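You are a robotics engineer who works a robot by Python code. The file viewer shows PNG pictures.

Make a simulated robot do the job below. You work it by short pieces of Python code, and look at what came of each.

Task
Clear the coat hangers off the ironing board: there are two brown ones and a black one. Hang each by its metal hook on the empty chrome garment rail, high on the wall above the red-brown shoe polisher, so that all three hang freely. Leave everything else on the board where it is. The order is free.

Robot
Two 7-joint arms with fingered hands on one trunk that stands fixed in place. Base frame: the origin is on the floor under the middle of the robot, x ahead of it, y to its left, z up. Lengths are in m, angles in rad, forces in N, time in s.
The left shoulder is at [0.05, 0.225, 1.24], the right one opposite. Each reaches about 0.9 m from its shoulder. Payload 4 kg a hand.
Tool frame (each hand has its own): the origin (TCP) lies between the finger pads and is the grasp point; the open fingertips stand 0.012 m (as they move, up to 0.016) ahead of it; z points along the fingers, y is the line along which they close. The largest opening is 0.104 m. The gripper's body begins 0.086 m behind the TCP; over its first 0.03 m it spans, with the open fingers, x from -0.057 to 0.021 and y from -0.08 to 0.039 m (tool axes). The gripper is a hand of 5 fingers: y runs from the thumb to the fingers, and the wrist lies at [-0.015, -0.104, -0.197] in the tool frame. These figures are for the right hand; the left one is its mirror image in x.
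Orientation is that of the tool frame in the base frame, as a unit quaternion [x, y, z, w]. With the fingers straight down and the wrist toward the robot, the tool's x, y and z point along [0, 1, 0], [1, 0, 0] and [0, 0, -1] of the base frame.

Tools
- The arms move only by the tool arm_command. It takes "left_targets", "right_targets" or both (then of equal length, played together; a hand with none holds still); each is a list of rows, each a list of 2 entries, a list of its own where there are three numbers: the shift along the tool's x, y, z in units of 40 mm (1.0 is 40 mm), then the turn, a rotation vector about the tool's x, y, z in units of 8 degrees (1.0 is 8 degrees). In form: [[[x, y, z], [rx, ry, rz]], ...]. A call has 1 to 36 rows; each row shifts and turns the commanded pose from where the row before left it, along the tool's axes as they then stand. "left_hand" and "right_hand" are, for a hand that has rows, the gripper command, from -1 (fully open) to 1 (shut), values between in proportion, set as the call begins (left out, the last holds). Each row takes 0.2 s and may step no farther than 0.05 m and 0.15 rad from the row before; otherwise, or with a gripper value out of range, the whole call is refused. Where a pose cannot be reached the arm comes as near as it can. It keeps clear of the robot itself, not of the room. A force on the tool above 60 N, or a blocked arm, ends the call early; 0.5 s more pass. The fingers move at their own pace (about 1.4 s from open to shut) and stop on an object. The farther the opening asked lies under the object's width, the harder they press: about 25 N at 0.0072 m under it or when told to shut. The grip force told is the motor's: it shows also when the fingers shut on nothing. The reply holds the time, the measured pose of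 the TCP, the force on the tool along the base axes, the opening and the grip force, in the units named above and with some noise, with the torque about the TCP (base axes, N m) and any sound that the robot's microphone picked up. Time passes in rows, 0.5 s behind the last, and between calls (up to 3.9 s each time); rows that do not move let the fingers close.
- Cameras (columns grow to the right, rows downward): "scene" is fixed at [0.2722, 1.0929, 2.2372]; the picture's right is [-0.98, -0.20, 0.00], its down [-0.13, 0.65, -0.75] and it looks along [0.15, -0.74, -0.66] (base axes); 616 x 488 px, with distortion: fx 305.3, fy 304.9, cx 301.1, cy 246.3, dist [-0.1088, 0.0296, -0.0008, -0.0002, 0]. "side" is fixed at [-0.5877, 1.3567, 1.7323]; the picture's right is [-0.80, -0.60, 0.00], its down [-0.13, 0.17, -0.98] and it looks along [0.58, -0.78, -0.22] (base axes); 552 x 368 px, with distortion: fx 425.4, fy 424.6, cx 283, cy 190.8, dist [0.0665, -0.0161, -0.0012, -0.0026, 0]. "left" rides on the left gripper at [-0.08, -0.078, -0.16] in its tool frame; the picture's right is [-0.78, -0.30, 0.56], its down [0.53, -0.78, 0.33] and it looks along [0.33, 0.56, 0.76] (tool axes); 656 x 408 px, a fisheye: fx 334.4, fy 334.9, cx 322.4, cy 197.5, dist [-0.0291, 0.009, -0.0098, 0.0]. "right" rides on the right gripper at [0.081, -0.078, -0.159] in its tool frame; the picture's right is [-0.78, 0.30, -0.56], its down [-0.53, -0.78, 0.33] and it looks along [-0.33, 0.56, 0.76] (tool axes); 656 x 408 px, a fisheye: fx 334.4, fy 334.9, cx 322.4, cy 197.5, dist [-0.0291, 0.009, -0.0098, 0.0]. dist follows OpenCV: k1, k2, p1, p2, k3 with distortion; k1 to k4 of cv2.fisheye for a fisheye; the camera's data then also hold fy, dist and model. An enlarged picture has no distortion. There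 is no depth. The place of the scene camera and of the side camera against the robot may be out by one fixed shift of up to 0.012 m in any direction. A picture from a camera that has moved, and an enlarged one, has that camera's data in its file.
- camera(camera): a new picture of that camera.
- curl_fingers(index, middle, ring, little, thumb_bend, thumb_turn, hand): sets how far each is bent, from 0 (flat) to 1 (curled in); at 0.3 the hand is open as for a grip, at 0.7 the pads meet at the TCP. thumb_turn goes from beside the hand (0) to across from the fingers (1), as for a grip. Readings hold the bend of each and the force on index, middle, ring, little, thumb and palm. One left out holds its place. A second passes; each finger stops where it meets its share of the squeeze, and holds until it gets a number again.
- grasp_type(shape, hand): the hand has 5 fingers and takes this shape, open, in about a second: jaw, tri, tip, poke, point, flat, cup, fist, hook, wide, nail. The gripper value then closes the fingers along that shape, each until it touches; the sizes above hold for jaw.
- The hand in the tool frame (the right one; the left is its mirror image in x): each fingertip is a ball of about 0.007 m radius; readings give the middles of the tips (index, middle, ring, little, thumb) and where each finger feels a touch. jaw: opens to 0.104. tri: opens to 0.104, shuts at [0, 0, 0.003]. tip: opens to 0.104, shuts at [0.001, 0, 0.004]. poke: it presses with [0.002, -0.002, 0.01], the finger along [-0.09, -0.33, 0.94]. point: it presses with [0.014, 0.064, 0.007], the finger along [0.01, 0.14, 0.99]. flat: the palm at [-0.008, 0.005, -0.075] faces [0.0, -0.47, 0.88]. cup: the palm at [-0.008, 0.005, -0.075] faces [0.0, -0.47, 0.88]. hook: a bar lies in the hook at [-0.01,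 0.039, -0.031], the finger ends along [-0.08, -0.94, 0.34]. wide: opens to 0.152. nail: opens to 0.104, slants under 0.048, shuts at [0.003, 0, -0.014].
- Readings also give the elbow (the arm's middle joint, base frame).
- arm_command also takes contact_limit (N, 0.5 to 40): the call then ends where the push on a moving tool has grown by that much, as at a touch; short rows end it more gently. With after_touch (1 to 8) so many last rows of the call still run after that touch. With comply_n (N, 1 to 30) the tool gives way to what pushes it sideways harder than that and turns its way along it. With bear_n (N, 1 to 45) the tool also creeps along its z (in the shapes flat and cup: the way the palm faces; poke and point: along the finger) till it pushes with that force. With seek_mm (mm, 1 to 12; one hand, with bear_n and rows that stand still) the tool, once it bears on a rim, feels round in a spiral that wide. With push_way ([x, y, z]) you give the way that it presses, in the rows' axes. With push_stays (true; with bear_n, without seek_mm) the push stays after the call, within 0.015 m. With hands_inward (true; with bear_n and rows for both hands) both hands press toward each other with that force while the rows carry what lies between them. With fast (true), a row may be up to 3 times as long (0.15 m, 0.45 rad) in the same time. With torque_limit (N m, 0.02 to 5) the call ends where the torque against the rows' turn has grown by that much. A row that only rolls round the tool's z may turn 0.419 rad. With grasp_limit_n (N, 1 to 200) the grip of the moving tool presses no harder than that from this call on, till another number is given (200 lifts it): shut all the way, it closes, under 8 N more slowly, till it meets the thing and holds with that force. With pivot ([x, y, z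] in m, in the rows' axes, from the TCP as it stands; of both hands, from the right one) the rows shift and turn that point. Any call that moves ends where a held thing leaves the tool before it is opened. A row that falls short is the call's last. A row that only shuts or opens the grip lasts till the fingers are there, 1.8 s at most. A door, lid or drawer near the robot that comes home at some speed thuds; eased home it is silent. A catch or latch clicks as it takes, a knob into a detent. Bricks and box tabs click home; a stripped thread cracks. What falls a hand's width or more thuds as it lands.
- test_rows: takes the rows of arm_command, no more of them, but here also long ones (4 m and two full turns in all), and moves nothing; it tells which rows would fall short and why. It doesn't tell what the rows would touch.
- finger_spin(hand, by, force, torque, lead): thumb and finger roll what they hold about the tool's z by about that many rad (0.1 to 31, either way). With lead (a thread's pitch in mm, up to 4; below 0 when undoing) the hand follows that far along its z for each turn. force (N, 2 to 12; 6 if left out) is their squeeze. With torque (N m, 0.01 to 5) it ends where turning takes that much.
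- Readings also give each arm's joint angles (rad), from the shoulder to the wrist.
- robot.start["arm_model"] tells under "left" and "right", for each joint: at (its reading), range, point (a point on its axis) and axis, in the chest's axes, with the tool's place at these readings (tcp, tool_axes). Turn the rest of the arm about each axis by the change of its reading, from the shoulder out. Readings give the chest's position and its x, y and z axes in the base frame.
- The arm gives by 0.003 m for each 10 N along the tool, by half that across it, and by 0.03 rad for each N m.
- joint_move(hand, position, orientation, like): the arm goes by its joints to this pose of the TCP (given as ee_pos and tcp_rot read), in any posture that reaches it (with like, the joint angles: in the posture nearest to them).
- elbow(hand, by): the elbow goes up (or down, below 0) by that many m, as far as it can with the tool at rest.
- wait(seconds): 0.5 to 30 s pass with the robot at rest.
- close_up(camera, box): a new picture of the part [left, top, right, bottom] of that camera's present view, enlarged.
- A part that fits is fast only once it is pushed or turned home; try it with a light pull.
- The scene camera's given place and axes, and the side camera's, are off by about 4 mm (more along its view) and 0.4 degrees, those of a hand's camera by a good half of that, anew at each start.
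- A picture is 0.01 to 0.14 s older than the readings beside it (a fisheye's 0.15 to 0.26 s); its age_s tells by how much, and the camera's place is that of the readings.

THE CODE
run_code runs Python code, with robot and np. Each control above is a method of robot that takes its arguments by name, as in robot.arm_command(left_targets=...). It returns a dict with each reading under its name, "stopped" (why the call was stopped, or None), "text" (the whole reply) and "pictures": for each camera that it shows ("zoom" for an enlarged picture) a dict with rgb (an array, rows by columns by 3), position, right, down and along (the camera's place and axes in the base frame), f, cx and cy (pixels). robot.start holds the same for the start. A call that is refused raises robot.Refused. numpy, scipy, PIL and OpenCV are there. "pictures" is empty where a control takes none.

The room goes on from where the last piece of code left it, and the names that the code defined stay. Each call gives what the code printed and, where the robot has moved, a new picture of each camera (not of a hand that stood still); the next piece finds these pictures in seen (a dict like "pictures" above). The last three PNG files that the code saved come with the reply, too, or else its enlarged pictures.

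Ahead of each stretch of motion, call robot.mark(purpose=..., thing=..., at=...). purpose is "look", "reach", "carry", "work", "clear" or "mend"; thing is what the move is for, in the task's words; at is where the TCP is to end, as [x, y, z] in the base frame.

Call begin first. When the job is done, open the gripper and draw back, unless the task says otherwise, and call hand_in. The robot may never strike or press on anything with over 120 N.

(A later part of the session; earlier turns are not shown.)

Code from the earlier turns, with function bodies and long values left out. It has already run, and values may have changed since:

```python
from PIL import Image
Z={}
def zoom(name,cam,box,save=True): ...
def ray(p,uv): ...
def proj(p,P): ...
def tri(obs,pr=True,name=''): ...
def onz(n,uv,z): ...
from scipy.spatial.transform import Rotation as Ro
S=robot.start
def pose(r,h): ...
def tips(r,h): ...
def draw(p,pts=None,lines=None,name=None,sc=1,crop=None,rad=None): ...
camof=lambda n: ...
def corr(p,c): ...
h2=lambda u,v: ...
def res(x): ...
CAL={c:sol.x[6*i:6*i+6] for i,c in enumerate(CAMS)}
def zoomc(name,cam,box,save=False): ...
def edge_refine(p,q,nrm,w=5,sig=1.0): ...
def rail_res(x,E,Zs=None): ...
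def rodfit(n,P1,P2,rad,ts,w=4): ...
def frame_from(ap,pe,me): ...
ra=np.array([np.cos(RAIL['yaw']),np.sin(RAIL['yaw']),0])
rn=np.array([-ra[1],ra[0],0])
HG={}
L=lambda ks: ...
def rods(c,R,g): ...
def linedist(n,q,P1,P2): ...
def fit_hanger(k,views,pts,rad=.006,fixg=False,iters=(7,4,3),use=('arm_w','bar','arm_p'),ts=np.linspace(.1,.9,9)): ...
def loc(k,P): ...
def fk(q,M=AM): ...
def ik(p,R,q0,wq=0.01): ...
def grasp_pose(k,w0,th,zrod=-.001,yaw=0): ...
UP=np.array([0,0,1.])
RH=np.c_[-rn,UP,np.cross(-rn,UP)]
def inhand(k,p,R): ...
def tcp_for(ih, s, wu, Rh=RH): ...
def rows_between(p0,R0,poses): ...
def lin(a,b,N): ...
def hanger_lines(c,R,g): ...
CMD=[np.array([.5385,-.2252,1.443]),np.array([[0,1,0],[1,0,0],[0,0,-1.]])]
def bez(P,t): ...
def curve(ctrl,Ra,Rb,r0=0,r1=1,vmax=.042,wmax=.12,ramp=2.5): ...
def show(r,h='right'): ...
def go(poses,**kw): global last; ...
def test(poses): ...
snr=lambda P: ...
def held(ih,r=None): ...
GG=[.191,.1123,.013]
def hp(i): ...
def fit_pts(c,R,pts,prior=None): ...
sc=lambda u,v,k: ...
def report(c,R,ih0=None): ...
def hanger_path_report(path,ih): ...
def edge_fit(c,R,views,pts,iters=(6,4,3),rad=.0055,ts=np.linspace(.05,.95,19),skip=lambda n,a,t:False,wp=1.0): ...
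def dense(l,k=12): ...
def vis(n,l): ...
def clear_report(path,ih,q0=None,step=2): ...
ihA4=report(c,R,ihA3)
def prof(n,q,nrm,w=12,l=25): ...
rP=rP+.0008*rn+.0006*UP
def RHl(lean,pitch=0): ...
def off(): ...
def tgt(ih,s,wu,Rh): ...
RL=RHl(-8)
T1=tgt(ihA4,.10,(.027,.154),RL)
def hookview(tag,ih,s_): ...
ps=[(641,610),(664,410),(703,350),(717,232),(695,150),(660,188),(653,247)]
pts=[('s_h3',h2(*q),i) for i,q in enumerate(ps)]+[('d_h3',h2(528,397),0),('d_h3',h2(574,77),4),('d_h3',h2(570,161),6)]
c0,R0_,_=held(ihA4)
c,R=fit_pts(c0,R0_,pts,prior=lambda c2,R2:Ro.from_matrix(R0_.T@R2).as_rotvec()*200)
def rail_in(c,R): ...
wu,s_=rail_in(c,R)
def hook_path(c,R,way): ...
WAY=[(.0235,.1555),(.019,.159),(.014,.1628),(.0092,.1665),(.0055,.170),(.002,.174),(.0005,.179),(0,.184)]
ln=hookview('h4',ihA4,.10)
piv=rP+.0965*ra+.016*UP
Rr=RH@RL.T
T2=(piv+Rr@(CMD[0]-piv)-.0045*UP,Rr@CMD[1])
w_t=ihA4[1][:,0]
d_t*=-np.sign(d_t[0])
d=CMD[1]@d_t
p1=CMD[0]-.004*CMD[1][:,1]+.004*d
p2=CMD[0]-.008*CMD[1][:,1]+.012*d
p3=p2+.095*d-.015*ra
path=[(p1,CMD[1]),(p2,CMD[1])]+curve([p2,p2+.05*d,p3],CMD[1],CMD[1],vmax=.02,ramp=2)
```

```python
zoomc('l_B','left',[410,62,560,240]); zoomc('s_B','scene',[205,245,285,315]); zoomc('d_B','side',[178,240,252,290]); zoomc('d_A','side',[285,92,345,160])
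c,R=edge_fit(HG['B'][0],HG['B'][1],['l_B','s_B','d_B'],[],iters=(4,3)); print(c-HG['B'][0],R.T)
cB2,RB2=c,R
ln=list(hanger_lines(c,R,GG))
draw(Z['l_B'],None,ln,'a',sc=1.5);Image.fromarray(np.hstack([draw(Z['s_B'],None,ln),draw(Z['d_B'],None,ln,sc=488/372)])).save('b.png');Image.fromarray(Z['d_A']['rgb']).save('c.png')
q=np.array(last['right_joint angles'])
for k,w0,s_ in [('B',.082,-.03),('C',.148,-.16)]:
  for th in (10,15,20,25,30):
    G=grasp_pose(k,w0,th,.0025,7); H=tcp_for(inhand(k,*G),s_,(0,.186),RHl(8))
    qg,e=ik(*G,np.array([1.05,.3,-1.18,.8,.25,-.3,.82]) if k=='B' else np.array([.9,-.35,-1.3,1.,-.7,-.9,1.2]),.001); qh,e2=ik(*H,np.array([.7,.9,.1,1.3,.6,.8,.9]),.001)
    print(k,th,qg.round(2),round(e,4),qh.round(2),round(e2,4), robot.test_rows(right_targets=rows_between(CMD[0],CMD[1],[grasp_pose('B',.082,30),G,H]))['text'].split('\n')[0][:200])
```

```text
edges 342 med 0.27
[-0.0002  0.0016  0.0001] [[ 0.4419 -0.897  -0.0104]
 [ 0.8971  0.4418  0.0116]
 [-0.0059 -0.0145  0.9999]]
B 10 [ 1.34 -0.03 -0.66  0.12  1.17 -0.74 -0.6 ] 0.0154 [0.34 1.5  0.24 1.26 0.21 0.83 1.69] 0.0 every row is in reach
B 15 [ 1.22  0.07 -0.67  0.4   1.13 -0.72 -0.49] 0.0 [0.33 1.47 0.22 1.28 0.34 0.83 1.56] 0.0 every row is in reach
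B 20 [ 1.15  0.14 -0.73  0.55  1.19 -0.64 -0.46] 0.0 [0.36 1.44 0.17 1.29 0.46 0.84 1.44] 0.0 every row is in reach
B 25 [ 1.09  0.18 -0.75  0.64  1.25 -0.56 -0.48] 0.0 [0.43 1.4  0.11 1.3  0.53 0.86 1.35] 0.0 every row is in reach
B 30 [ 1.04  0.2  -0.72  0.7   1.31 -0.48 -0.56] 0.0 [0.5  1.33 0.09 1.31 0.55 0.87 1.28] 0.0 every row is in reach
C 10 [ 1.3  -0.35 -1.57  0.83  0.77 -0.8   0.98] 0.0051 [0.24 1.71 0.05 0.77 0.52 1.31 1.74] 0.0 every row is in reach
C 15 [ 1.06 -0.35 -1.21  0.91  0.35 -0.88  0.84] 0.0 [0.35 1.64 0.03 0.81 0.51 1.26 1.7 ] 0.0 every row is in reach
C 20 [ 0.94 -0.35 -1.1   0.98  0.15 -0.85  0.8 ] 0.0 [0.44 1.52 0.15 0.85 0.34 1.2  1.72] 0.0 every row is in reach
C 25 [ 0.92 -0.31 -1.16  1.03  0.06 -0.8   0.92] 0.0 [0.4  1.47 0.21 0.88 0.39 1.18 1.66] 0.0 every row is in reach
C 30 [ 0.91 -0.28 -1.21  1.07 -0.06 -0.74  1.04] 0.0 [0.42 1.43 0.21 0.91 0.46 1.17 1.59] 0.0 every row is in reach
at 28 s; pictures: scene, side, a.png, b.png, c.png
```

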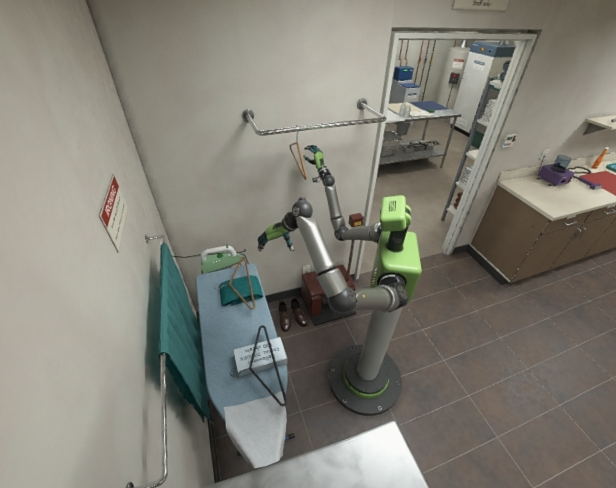

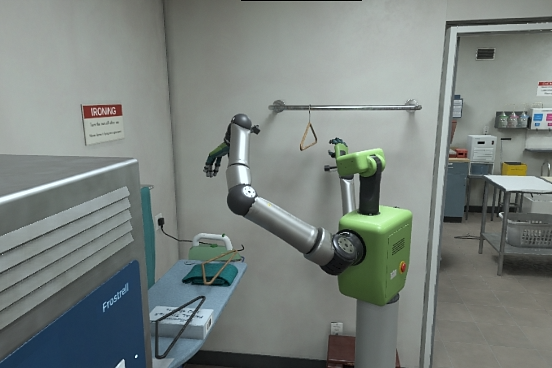

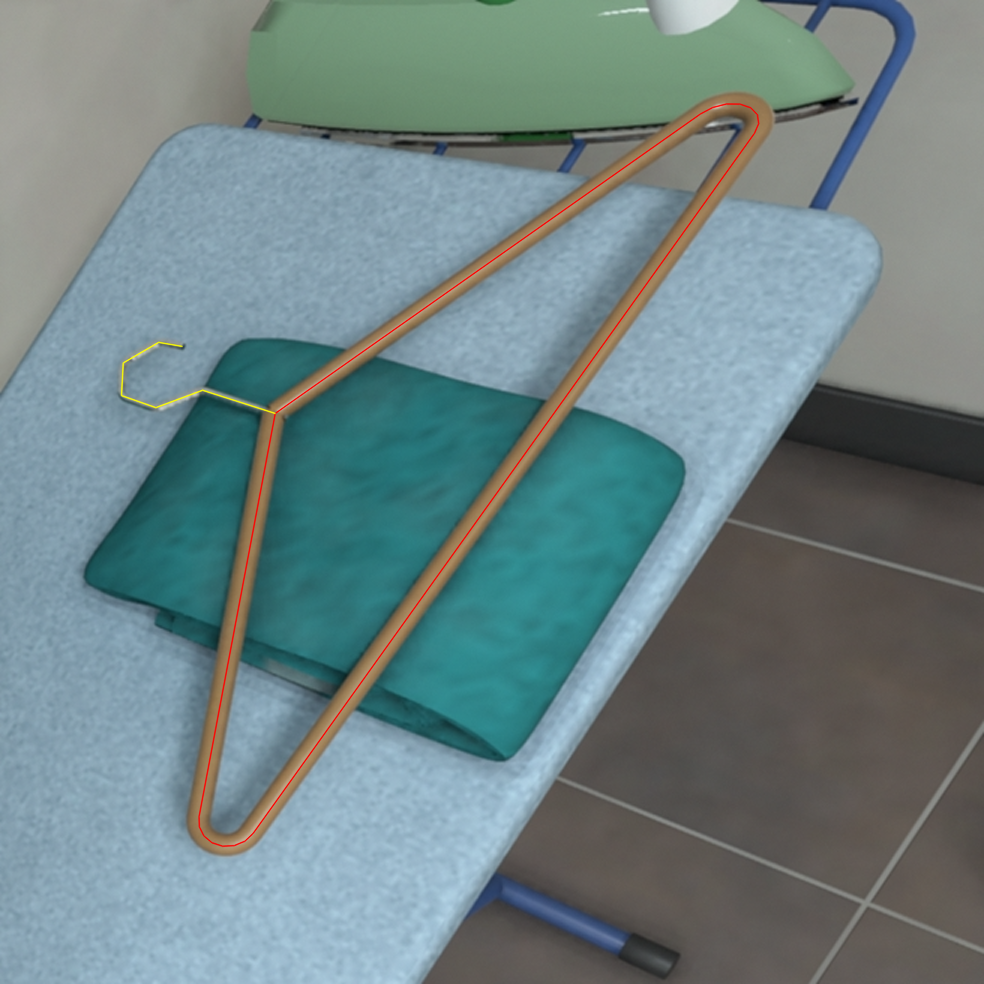

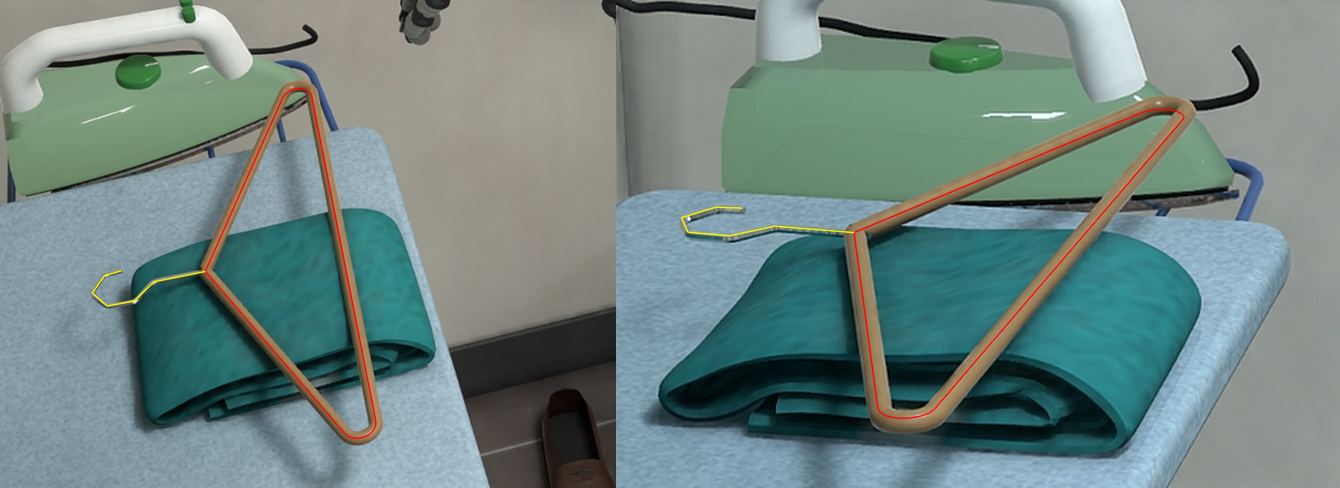

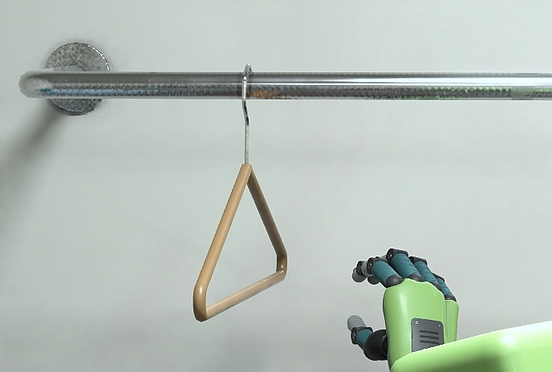

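```python
def flat(R):
    w=R[:,0].copy(); w[2]=0; w/=np.linalg.norm(w); return np.c_[w,np.cross(UP,w),UP]
HG['B'][:2]=[cB2,flat(RB2)]
HUNG=[np.r_[dense(b),dense(h)] for b,h in [hanger_lines(rP+.096*ra-.1866*UP,Ro.from_rotvec(UP*np.radians(-10)).as_matrix()@RH,GG)]]
print(snr(HUNG[0])[[snr(HUNG[0])[:,1].argmin(),snr(HUNG[0])[:,1].argmax()]])
HANDP=np.array([[.006,.028,.004],[-.028,.028,0],[-.043,.028,-.012],[0,-.028,.004],[.012,.05,-.035],[-.012,.055,-.035],[-.045,.045,-.045],[.015,.035,-.075],[-.05,.03,-.08],[0,-.045,-.06],[.081,-.078,-.159],[-.015,-.104,-.197],[-.015,-.05,-.13]])
def min_d(path,ih=None):
    out=[]
    for p,R in path:
        P=p+HANDP@R.T
        if ih is not None: b,h=hanger_lines(p+R@ih[0],R@ih[1],GG); P=np.r_[P,dense(b),dense(h)]
        out.append(min(np.linalg.norm(P[:,None]-H[None],axis=2).min() for H in HUNG))
    return np.array(out).round(3)
G=grasp_pose('B',.082,15,.0025,7); pre=G[0]-.04*G[1][:,2]
path=curve([CMD[0],CMD[0]-.28*UP+.02*rn,pre-.16*G[1][:,2]-.08*ra,pre],CMD[1],G[1],.1,.9,vmax=.044,wmax=.125)
test(path); print(min_d(path)); print(snr(np.array([p for p,_ in path])).round(2).tolist())
```

```text
[[ 0.0606 -0.2009  1.5074]
 [ 0.1314  0.2009  1.5074]]
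26 every row is in reach
[0.066 0.07  0.09  0.113 0.131 0.149 0.165 0.178 0.192 0.208 0.224 0.232 0.242 0.253 0.268 0.282 0.273 0.266 0.265 0.269 0.281 0.302 0.332 0.369 0.393 0.401]
[[0.0, -0.15, 1.46], [0.0, -0.15, 1.44], [0.01, -0.14, 1.4], [0.02, -0.13, 1.36], [0.04, -0.11, 1.33], [0.06, -0.1, 1.3], [0.07, -0.08, 1.28], [0.09, -0.07, 1.26], [0.11, -0.05, 1.24], [0.13, -0.04, 1.22], [0.15, -0.02, 1.21], [0.16, -0.01, 1.2], [0.18, 0.01, 1.18], [0.2, 0.02, 1.17], [0.22, 0.04, 1.16], [0.24, 0.05, 1.14], [0.26, 0.06, 1.13], [0.28, 0.08, 1.12], [0.31, 0.09, 1.11], [0.33, 0.11, 1.09], [0.35, 0.12, 1.08], [0.38, 0.14, 1.06], [0.41, 0.15, 1.03], [0.44, 0.17, 1.01], [0.46, 0.17, 0.99], [0.47, 0.17, 0.98]]
at 28 s; pictures: scene, side
```

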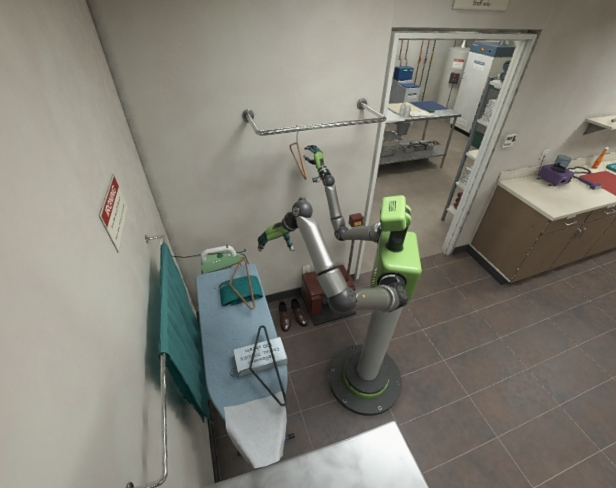

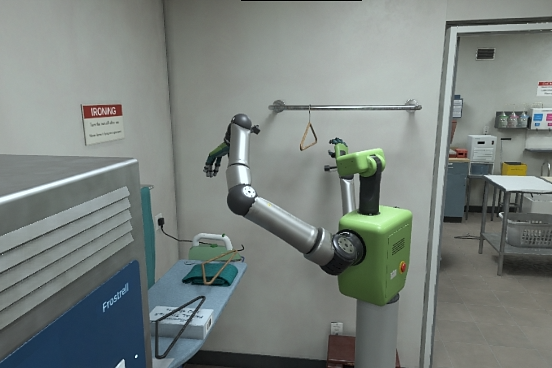

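```python
robot.mark(purpose='reach',thing='second brown coat hanger',at=G[0].tolist())
r=go(path)
zoomc('r_p2','right',[120,100,400,380]); zoomc('d_p2','side',[185,218,277,280])
tp=tips(last,'right')
draw(Z['r_p2'],tp,L('B'),'a',sc=1.5,rad=.007)
draw(Z['d_p2'],tp,L('B'),'c',sc=2,rad=.007)
```

```text
ee_pos [0.8184, -0.0959, 0.9824]
force [0.2, -0.4, 0.3]
ft_torque [-0.03, -0.01, 0.02]
finger_gap 0.0306
grasp_force 0.1
finger forces [0.0, 0.0, 0.0, 0.0, 0.0, 0.0]
fingertips [[0.0058, 0.022, 0.0041], [-0.0113, 0.0226, 0.0042], [-0.0282, 0.0233, -0.0002], [-0.0429, 0.025, -0.0121], [-0.0003, -0.0243, 0.0039]]
joint angles [1.143, 0.091, -0.44, 0.637, 0.846, -0.89, -0.363]
elbow [0.3761, -0.2484, 1.1114]
t 33.4 stopped None err to cmd [-1.7453 -0.2522  1.1559] [ 0.0549  0.2035 -0.2597]
>> right joints allow a turn about the tool's z of: [1.396, -0.175]
at 33 s; pictures: scene, right, side, a.png, c.png
```

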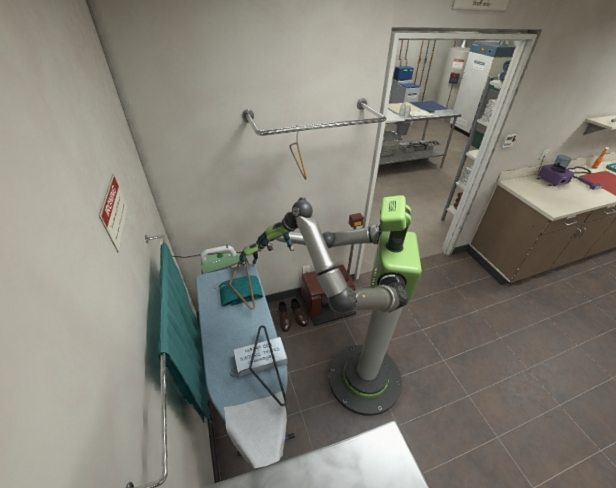

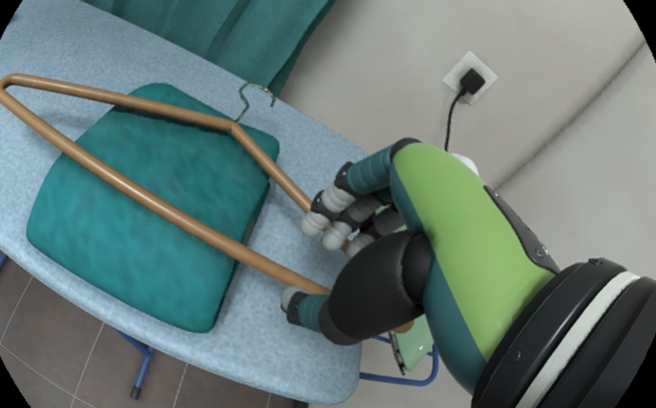

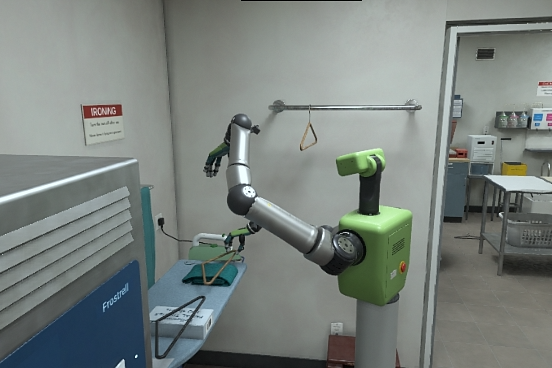

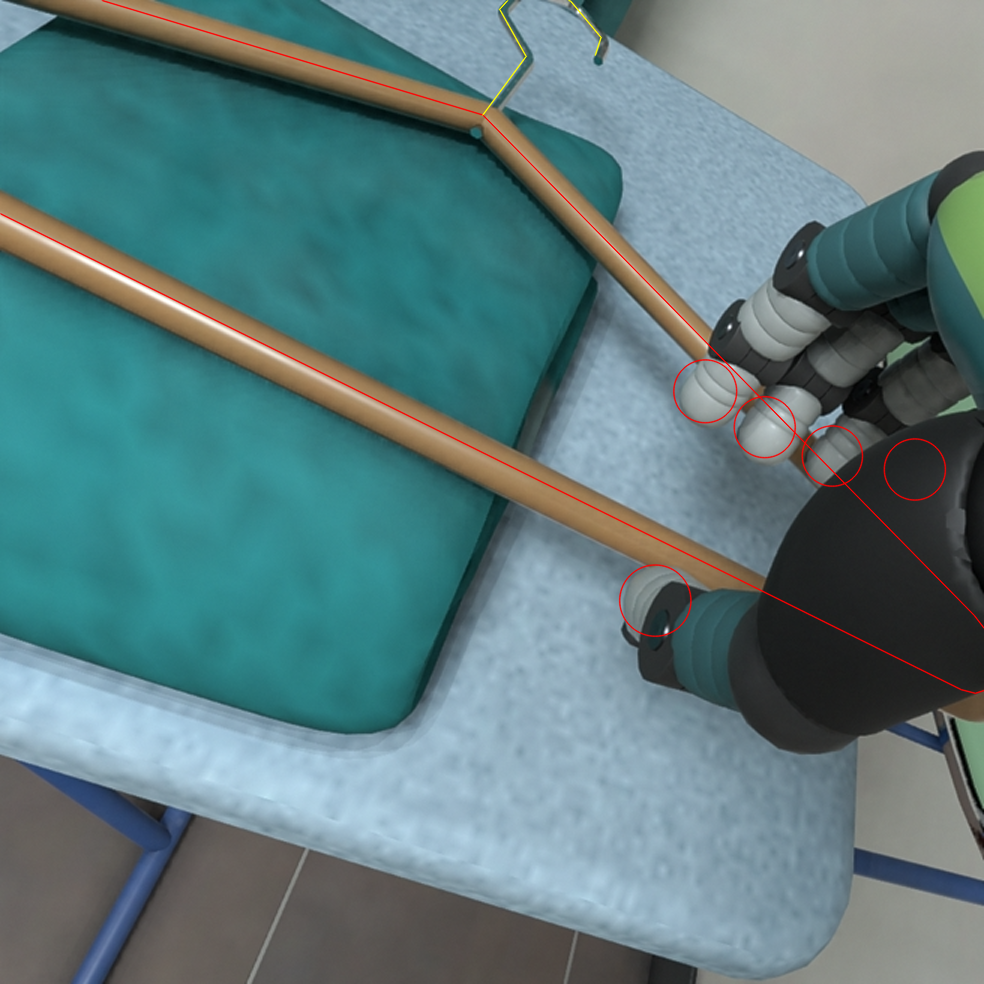

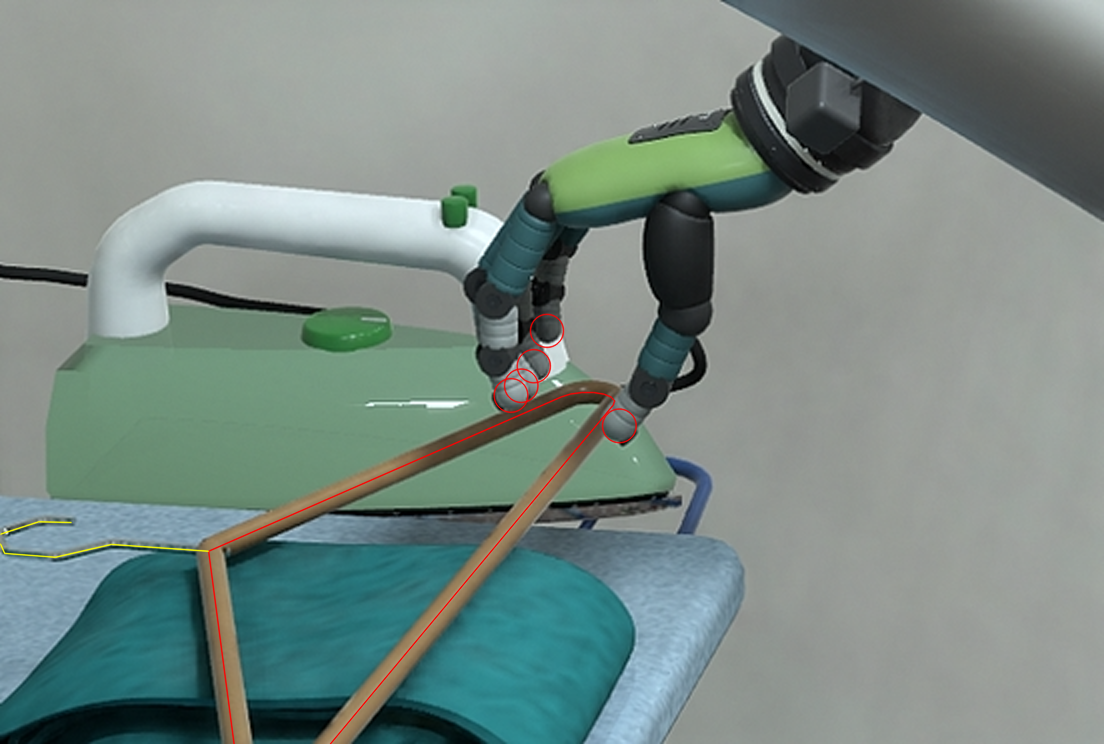

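```python
G2=(G[0]+[.0006,0,-.0004],G[1])
r=go(curve([CMD[0],G2[0]],CMD[1],G2[1],vmax=.015,ramp=1.5),contact_limit=4)
if not r['stopped']:
    r=go([tuple(CMD)],right_hand=1)
zoomc('r_g5','right',[120,60,400,340]); zoomc('l_g5','left',[410,62,560,240]); zoomc('d_g5','side',[178,228,270,290])
tp=tips(last,'right')
draw(Z['r_g5'],tp,L('B'),'a',sc=1.5,rad=.007)
draw(Z['l_g5'],tp,L('B'),'b',sc=1.5,rad=.007)
draw(Z['d_g5'],tp,L('B'),'c',sc=2,rad=.007)
```

```text
ee_pos [0.829, -0.0861, 0.9429]
force [1.2, 0.5, -0.8]
ft_torque [0.02, -0.03, 0.03]
finger_gap 0.0306
grasp_force 0.0
finger forces [0.0, 0.0, 0.0, 0.0, 0.1, 0.0]
fingertips [[0.0058, 0.022, 0.0041], [-0.0113, 0.0226, 0.0042], [-0.0282, 0.0233, -0.0002], [-0.0429, 0.025, -0.0121], [-0.0003, -0.0243, 0.0039]]
joint angles [1.187, 0.023, -0.41, 0.405, 0.897, -0.764, -0.513]
elbow [0.3818, -0.2259, 1.1275]
t 35.6 stopped None err to cmd [1.1911 0.6339 0.4049] [ 0.0549  0.2035 -0.2597]
>> right joints allow a turn about the tool's z of: [1.047, 0.0]
ee_pos [0.8276, -0.0864, 0.9423]
force [0.5, 0.0, -0.2]
ft_torque [0.01, -0.02, 0.02]
finger_gap 0.0038
grasp_force 25.1
finger forces [7.9, 4.2, 1.6, 0.0, 14.3, 0.0]
fingertips [[0.006, 0.0099, 0.0031], [-0.0113, 0.0086, 0.0053], [-0.0279, 0.0067, 0.0], [-0.0418, 0.0061, -0.0117], [0.0, -0.0109, 0.0032]]
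joint angles [1.185, 0.023, -0.41, 0.403, 0.899, -0.764, -0.515]
elbow [0.3818, -0.2259, 1.1275]
t 37.1 stopped None err to cmd [-0.2089  0.3339 -0.1951] [ 0.0366  0.1891 -0.1037]
>> right_touch: [[0.0056, 0.0056, 0.0027], [-0.0114, 0.0031, 0.0024], [-0.0269, 0.002, -0.0006], -, [0.0001, -0.006, 0.0017]]
>> right joints allow a turn about the tool's z of: [1.047, 0.0]
at 37 s; pictures: scene, right, side, a.png, b.png, c.png
```

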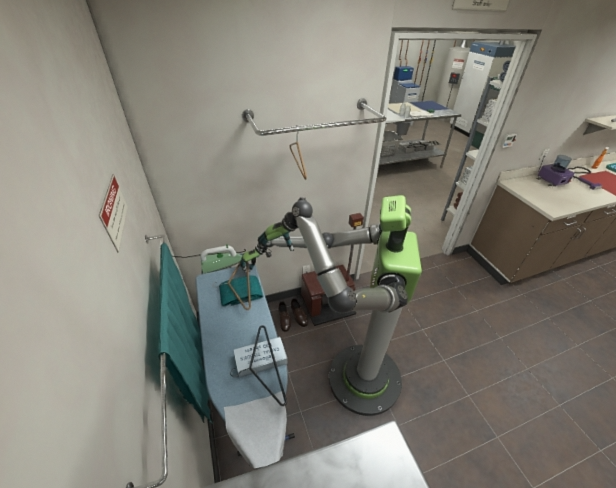

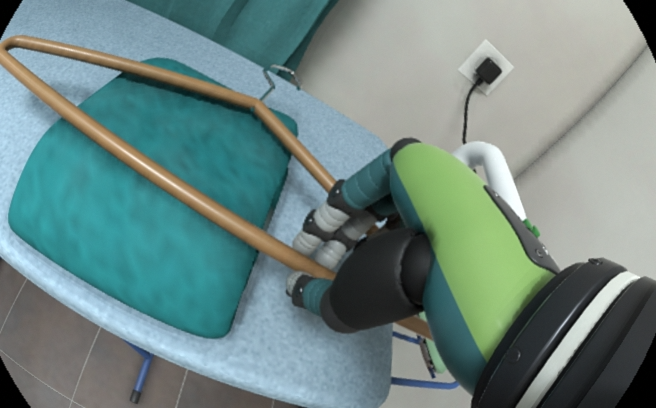

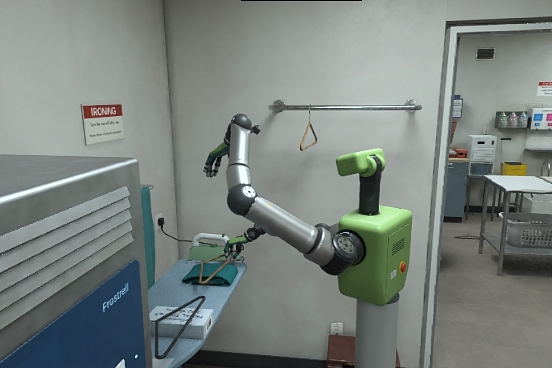

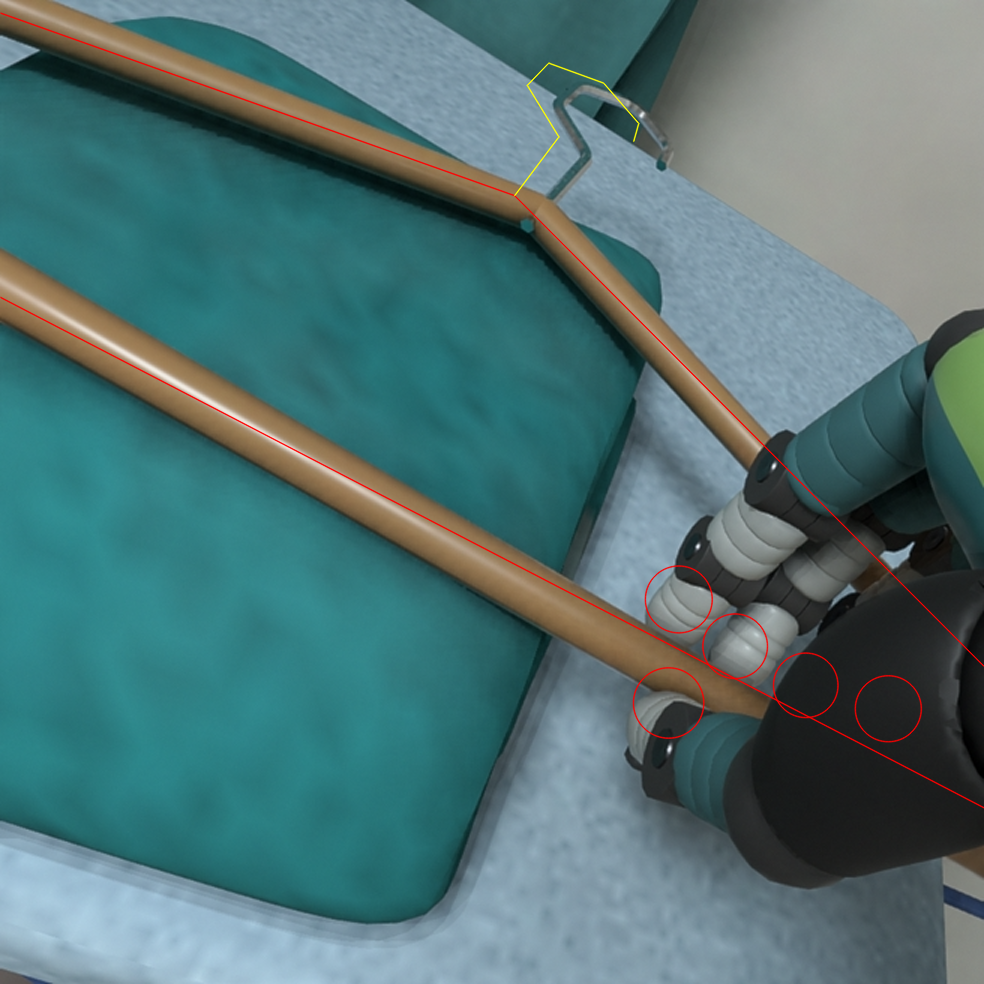

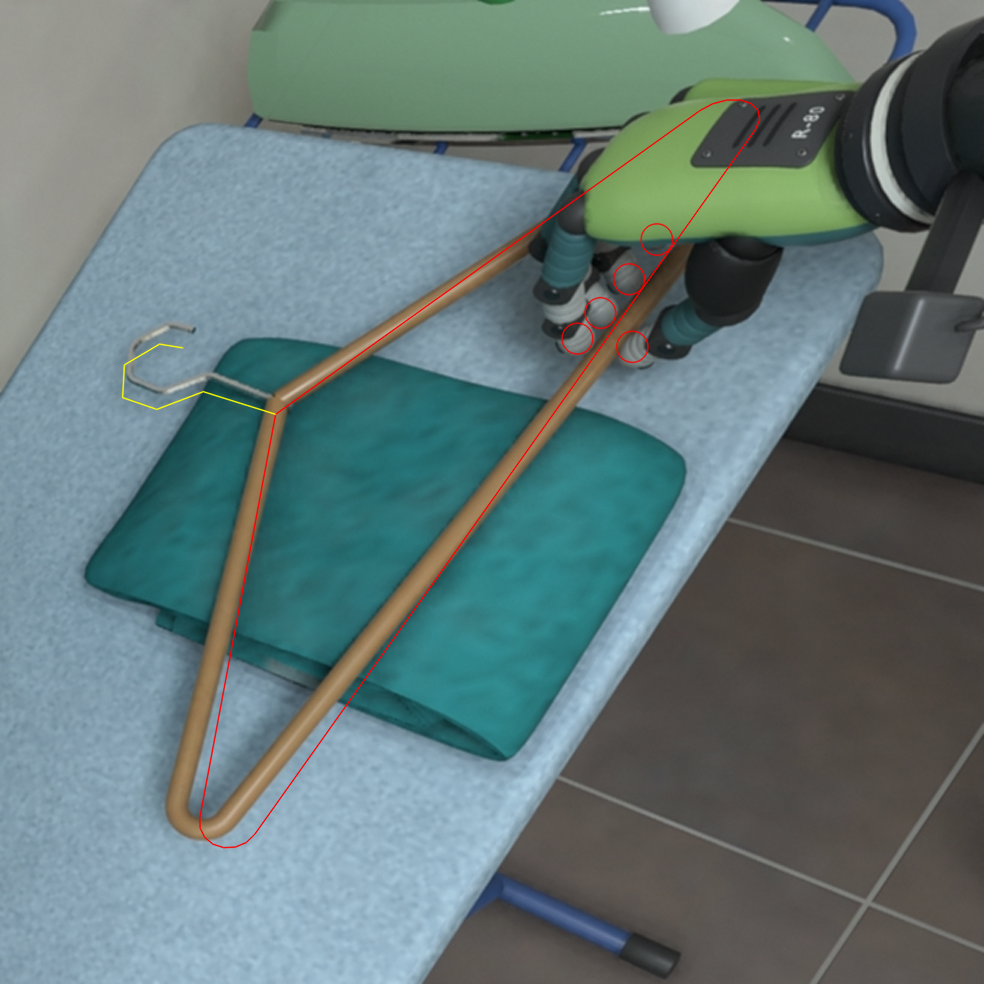

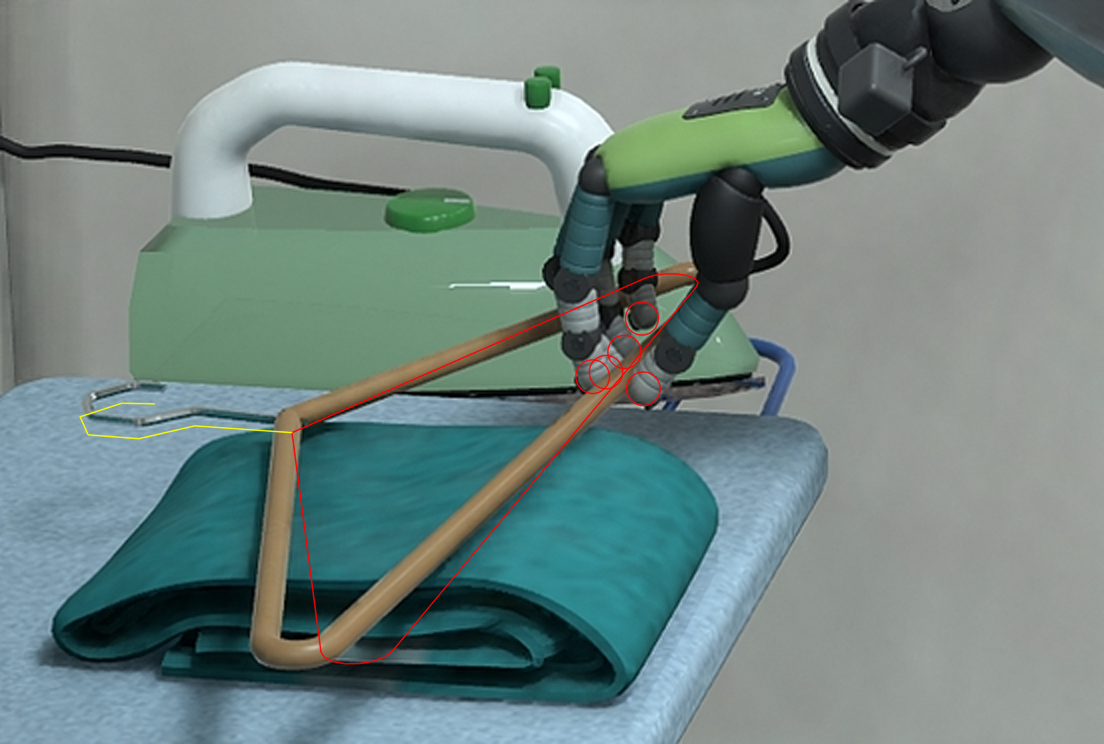

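```python
zoomc('l_g6','left',[410,62,560,240]); zoomc('d_g6','side',[178,228,270,290]); zoomc('s_g6','scene',[205,245,285,315])
c0,R0_=HG['B'][:2]; Rz=Ro.from_rotvec(UP*np.radians(-3.5)).as_matrix(); c0=CMD[0]+Rz@(c0-CMD[0]); R0_=Rz@R0_
c,R=edge_fit(c0,R0_,['l_g6','d_g6','s_g6'],[],iters=(9,6,4,3),skip=lambda n,a,t:(a=='bar' and t>.6) or (a=='arm_w' and t>.4))
ihB=report(c,R,inhand('B',*G))
draw(Z['l_g6'],None,list(hanger_lines(c,R,GG)),'b',sc=1)
def roll_path(c,R,final,phi1=52,n1=9,rise=.006):
    ax=R[:,0].copy(); piv=c+ax*((CMD[0]-c)@ax); ax[2]=0; ax/=np.linalg.norm(ax); out=[]
    v=np.minimum(1,(np.arange(n1)+.7)/2.2); f=np.cumsum(v)/v.sum()
    for t in f:
        Q=Ro.from_rotvec(ax*np.radians(phi1)*t).as_matrix(); out.append((piv+Q@(CMD[0]-piv)+UP*rise*t*t,Q@CMD[1]))
    return out
ph1=roll_path(c,R,None)
print((ph1[-1][1]@ihB[1]).T@np.c_[ra,rn,UP])
Rup=RHl(8)@ihB[1].T
pe=ph1[-1][0]+.13*UP-.05*ra
N=7; tt=np.cumsum([.5,.9,1.2,1.3,1.2,.9,.5]); tt/=tt[-1]; tr=np.cumsum([1,1,1,.85,.6,.35,.1]); tr/=tr[-1]
rv=Ro.from_matrix(ph1[-1][1].T@Rup).as_rotvec()
ph2=[(bez([ph1[-1][0],ph1[-1][0]+.07*UP,pe],a),ph1[-1][1]@Ro.from_rotvec(rv*b).as_matrix()) for a,b in zip(tt,tr)]
path=ph1+ph2; test(path); print(np.degrees(np.linalg.norm(rv)))
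print([round(np.linalg.norm(r_[1])*8,1) for r_ in rows_between(CMD[0],CMD[1],path)])
print([np.round((p+HANDP[[9,10,11,12]]@R_.T-c)@HG['B'][1],3)[:,1:].tolist() for p,R_ in path[8:14:2]])
```

```text
edges 234 med 0.38
bar middle snr [[0.4878 0.2559 0.9406]] 
axes in (s,n,z): [[-0.141, -0.99, 0.002], [0.99, -0.141, -0.008], [0.008, 0.001, 1.0]] 
tcp in hanger [0.0802 0.0009 0.0015]
turned in hand (tool axes, deg) [-0.3091 -1.5628  4.9813]
[[-0.1429 -0.9897  0.0039]
 [ 0.6137 -0.0855  0.7849]
 [-0.7765  0.1145  0.6196]]
16 right hand would fall short: row 11, 12 (row 11: the arm is stretched; short by 0.009 m and 0.052 rad; another posture of the arm reaches the last pose)
31.37450500579781
[np.float64(2.0), np.float64(5.0), np.float64(6.4), np.float64(6.4), np.float64(6.4), np.float64(6.4), np.float64(6.4), np.float64(6.4), np.float64(6.4), np.float64(6.4), np.float64(6.4), np.float64(6.4), np.float64(5.4), np.float64(3.8), np.float64(2.2), np.float64(0.6)]
[[[-0.081, -0.009], [-0.191, -0.002], [-0.228, -0.009], [-0.146, 0.014]], [[-0.077, 0.005], [-0.19, -0.012], [-0.22, -0.025], [-0.145, 0.014]], [[-0.085, 0.043], [-0.195, 0.003], [-0.216, -0.015], [-0.151, 0.039]]]
at 37 s; pictures: scene, side, b.png
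```

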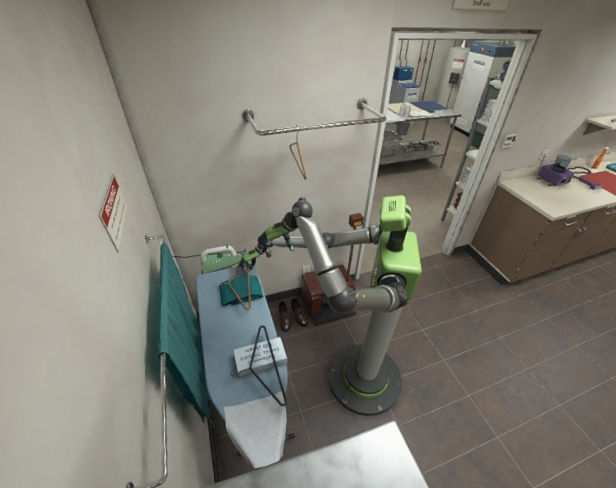

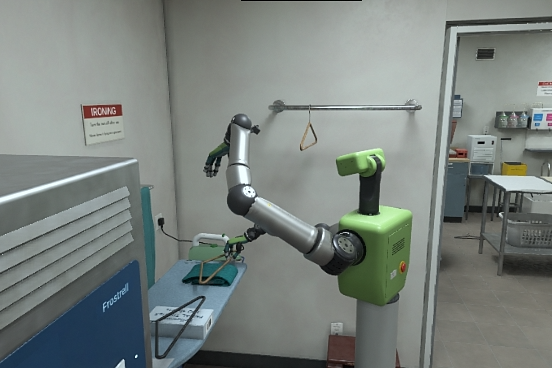

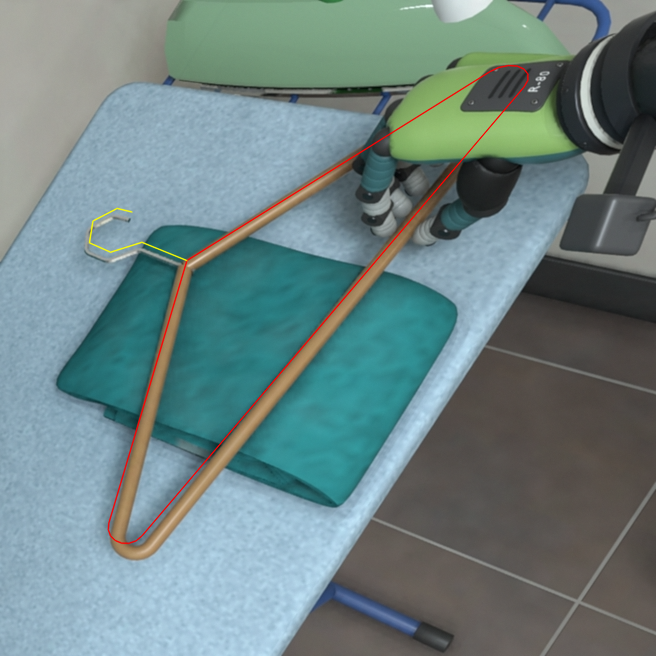

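```python
pts=[('l_g5',sc(278,402,1.5),0),('l_g5',sc(193,329,1.5),6),('l_g5',sc(194,829,1.5),'p'),('l_g6',(187,267),0),('l_g6',(129,219),6),('l_g6',(129,553),'p'),
('d_g5',sc(290,420,2),0),('d_g5',sc(163,387,2),6),('d_g5',sc(290,655,2),'p'),('r_g5',sc(538,212,1.5),0),('r_g5',sc(662,164,1.5),6)]
c,R=fit_pts(c0,R0_,pts)
c,R=edge_fit(c,R,['l_g6','d_g6','s_g6'],pts,iters=(3,3),skip=lambda n,a,t:(a=='bar' and t>.6) or (a=='arm_w' and t>.4))
ihB=report(c,R,inhand('B',*G))
ln=list(hanger_lines(c,R,GG))
Image.fromarray(np.hstack([draw(Z['l_g6'],None,ln),draw(Z['d_g6'],None,ln,sc=656/372)])).save('b.png')
ph1=roll_path(c,R,None,phi1=44,n1=8,rise=.006)
Rup=RHl(8)@ihB[1].T
pe=ph1[-1][0]+.13*UP-.07*ra
tt=np.cumsum([.5,.8,1.0,1.1,1.1,1.,.8,.4]); tt/=tt[-1]; tr=np.cumsum([1,1,1,1,.9,.7,.45,.15]); tr/=tr[-1]
rv=Ro.from_matrix(ph1[-1][1].T@Rup).as_rotvec()
ph2=[(bez([ph1[-1][0],ph1[-1][0]+.07*UP-.015*ra,pe],a),ph1[-1][1]@Ro.from_rotvec(rv*b).as_matrix()) for a,b in zip(tt,tr)]
path=ph1+ph2; test(path)
print([round(float(np.linalg.norm(r_[1])*8),1) for r_ in rows_between(CMD[0],CMD[1],path)])
print([round(float(np.linalg.norm(p+R_@[-.015,-.104,-.197]-[.05,-.225,1.24])),3) for p,R_ in path])
```

```text
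pt rms 0.93
edges 234 med 0.66
bar middle snr [[0.4864 0.2578 0.9392]] 
axes in (s,n,z): [[-0.11, -0.993, 0.04], [0.994, -0.11, -0.008], [0.012, 0.039, 0.999]] 
tcp in hanger [ 0.0819 -0.0001 -0.0002]
turned in hand (tool axes, deg) [ 0.0306 -3.195   2.7472]
16 every row is in reach
[2.0, 4.8, 6.2, 6.2, 6.2, 6.2, 6.2, 6.2, 6.3, 6.3, 6.3, 6.3, 5.7, 4.4, 2.8, 0.9]
[0.671, 0.663, 0.654, 0.649, 0.646, 0.647, 0.651, 0.658, 0.664, 0.668, 0.671, 0.672, 0.67, 0.666, 0.66, 0.656]
at 37 s; pictures: scene, side, b.png
```

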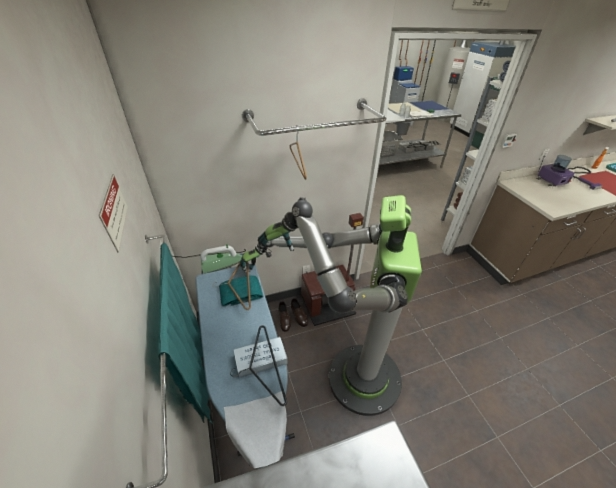

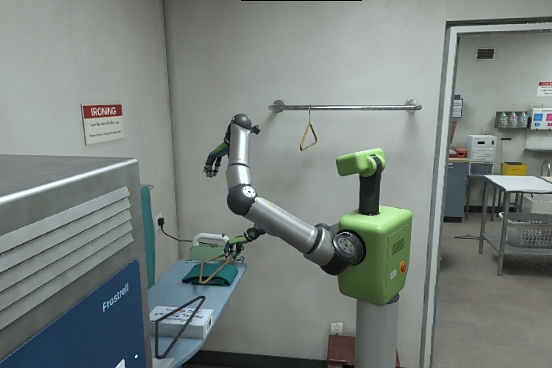

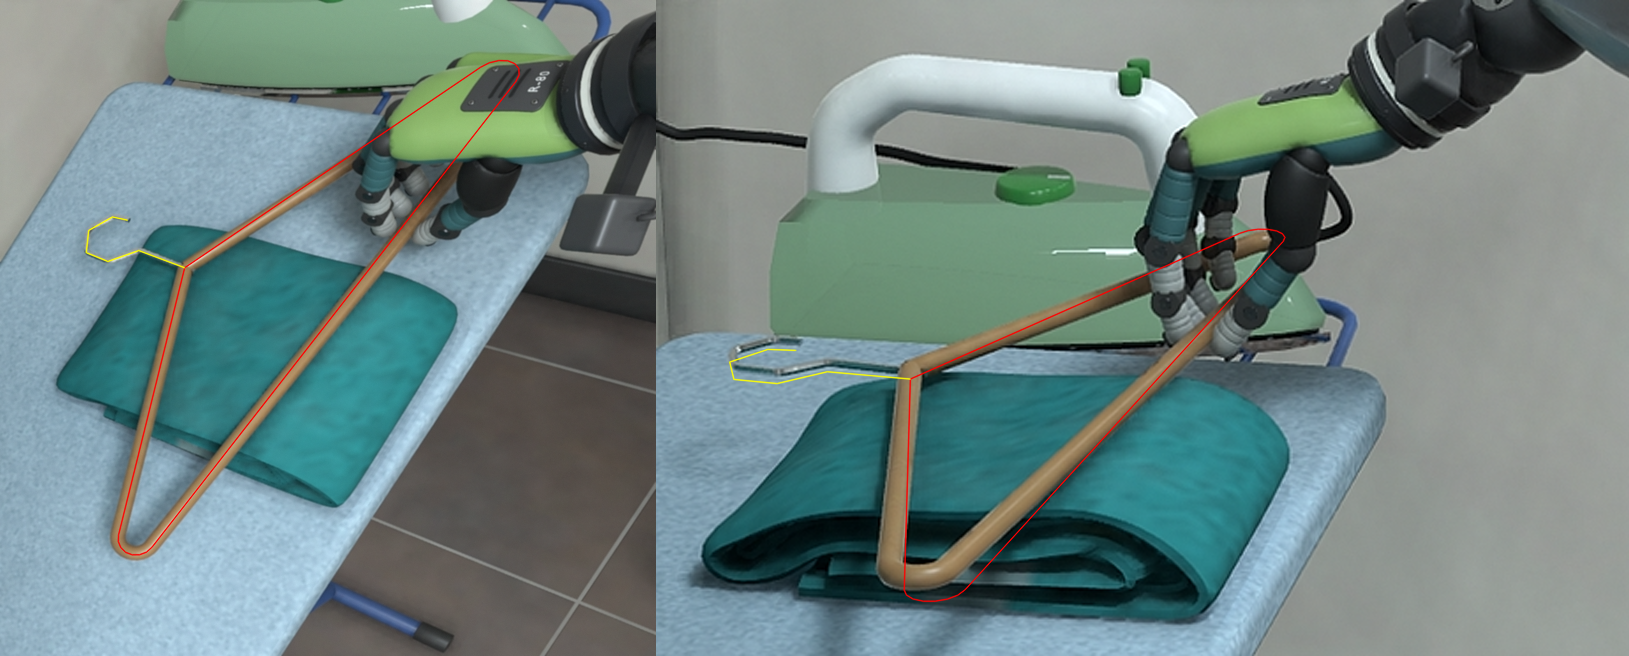

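```python
Hh=tcp_for(ihB,-.04,(.06,.146),RHl(8))
robot.mark(purpose='carry',thing='second brown coat hanger',at=Hh[0].tolist())
r=go(path)
zoomc('r_g7','right',[60,0,400,330]); zoomc('l_g7','left',[440,40,640,260]); zoomc('d_g7','side',[190,170,300,260])
ln=list(hanger_lines(*held(ihB)))
draw(Z['r_g7'],None,[vis('r_g7',l) for l in ln],'a',sc=1.5)
draw(Z['l_g7'],None,ln,'b',sc=1.5)
draw(Z['d_g7'],None,ln,'c',sc=2)
```

```text
ee_pos [0.7652, -0.1202, 1.0773]
force [0.8, -0.1, -1.3]
ft_torque [-0.02, -0.08, -0.03]
finger_gap 0.0002
grasp_force 25.3
finger forces [0.0, 0.1, 0.0, 0.9, 1.4, 0.1]
fingertips [[0.0047, 0.0053, 0.0031], [-0.0119, 0.0001, 0.0024], [-0.027, 0.0009, -0.0022], [-0.042, 0.0011, -0.0121], [-0.0015, 0.0101, -0.0049]]
joint angles [0.791, -0.033, 0.236, 0.689, 2.302, -1.162, -2.269]
elbow [0.3125, -0.2191, 1.0074]
t 40.8 stopped None err to cmd [-1.403   0.4633 -1.1974] [-0.3084  0.2922 -0.2154]
>> right_touch: [-, -, -, [-0.0495, 0.0103, -0.0658], [0.007, -0.0126, -0.0599]]
>> right joints allow a turn about the tool's z of: [1.745, -1.047]
at 41 s; pictures: scene, right, side, a.png, b.png, c.png
```

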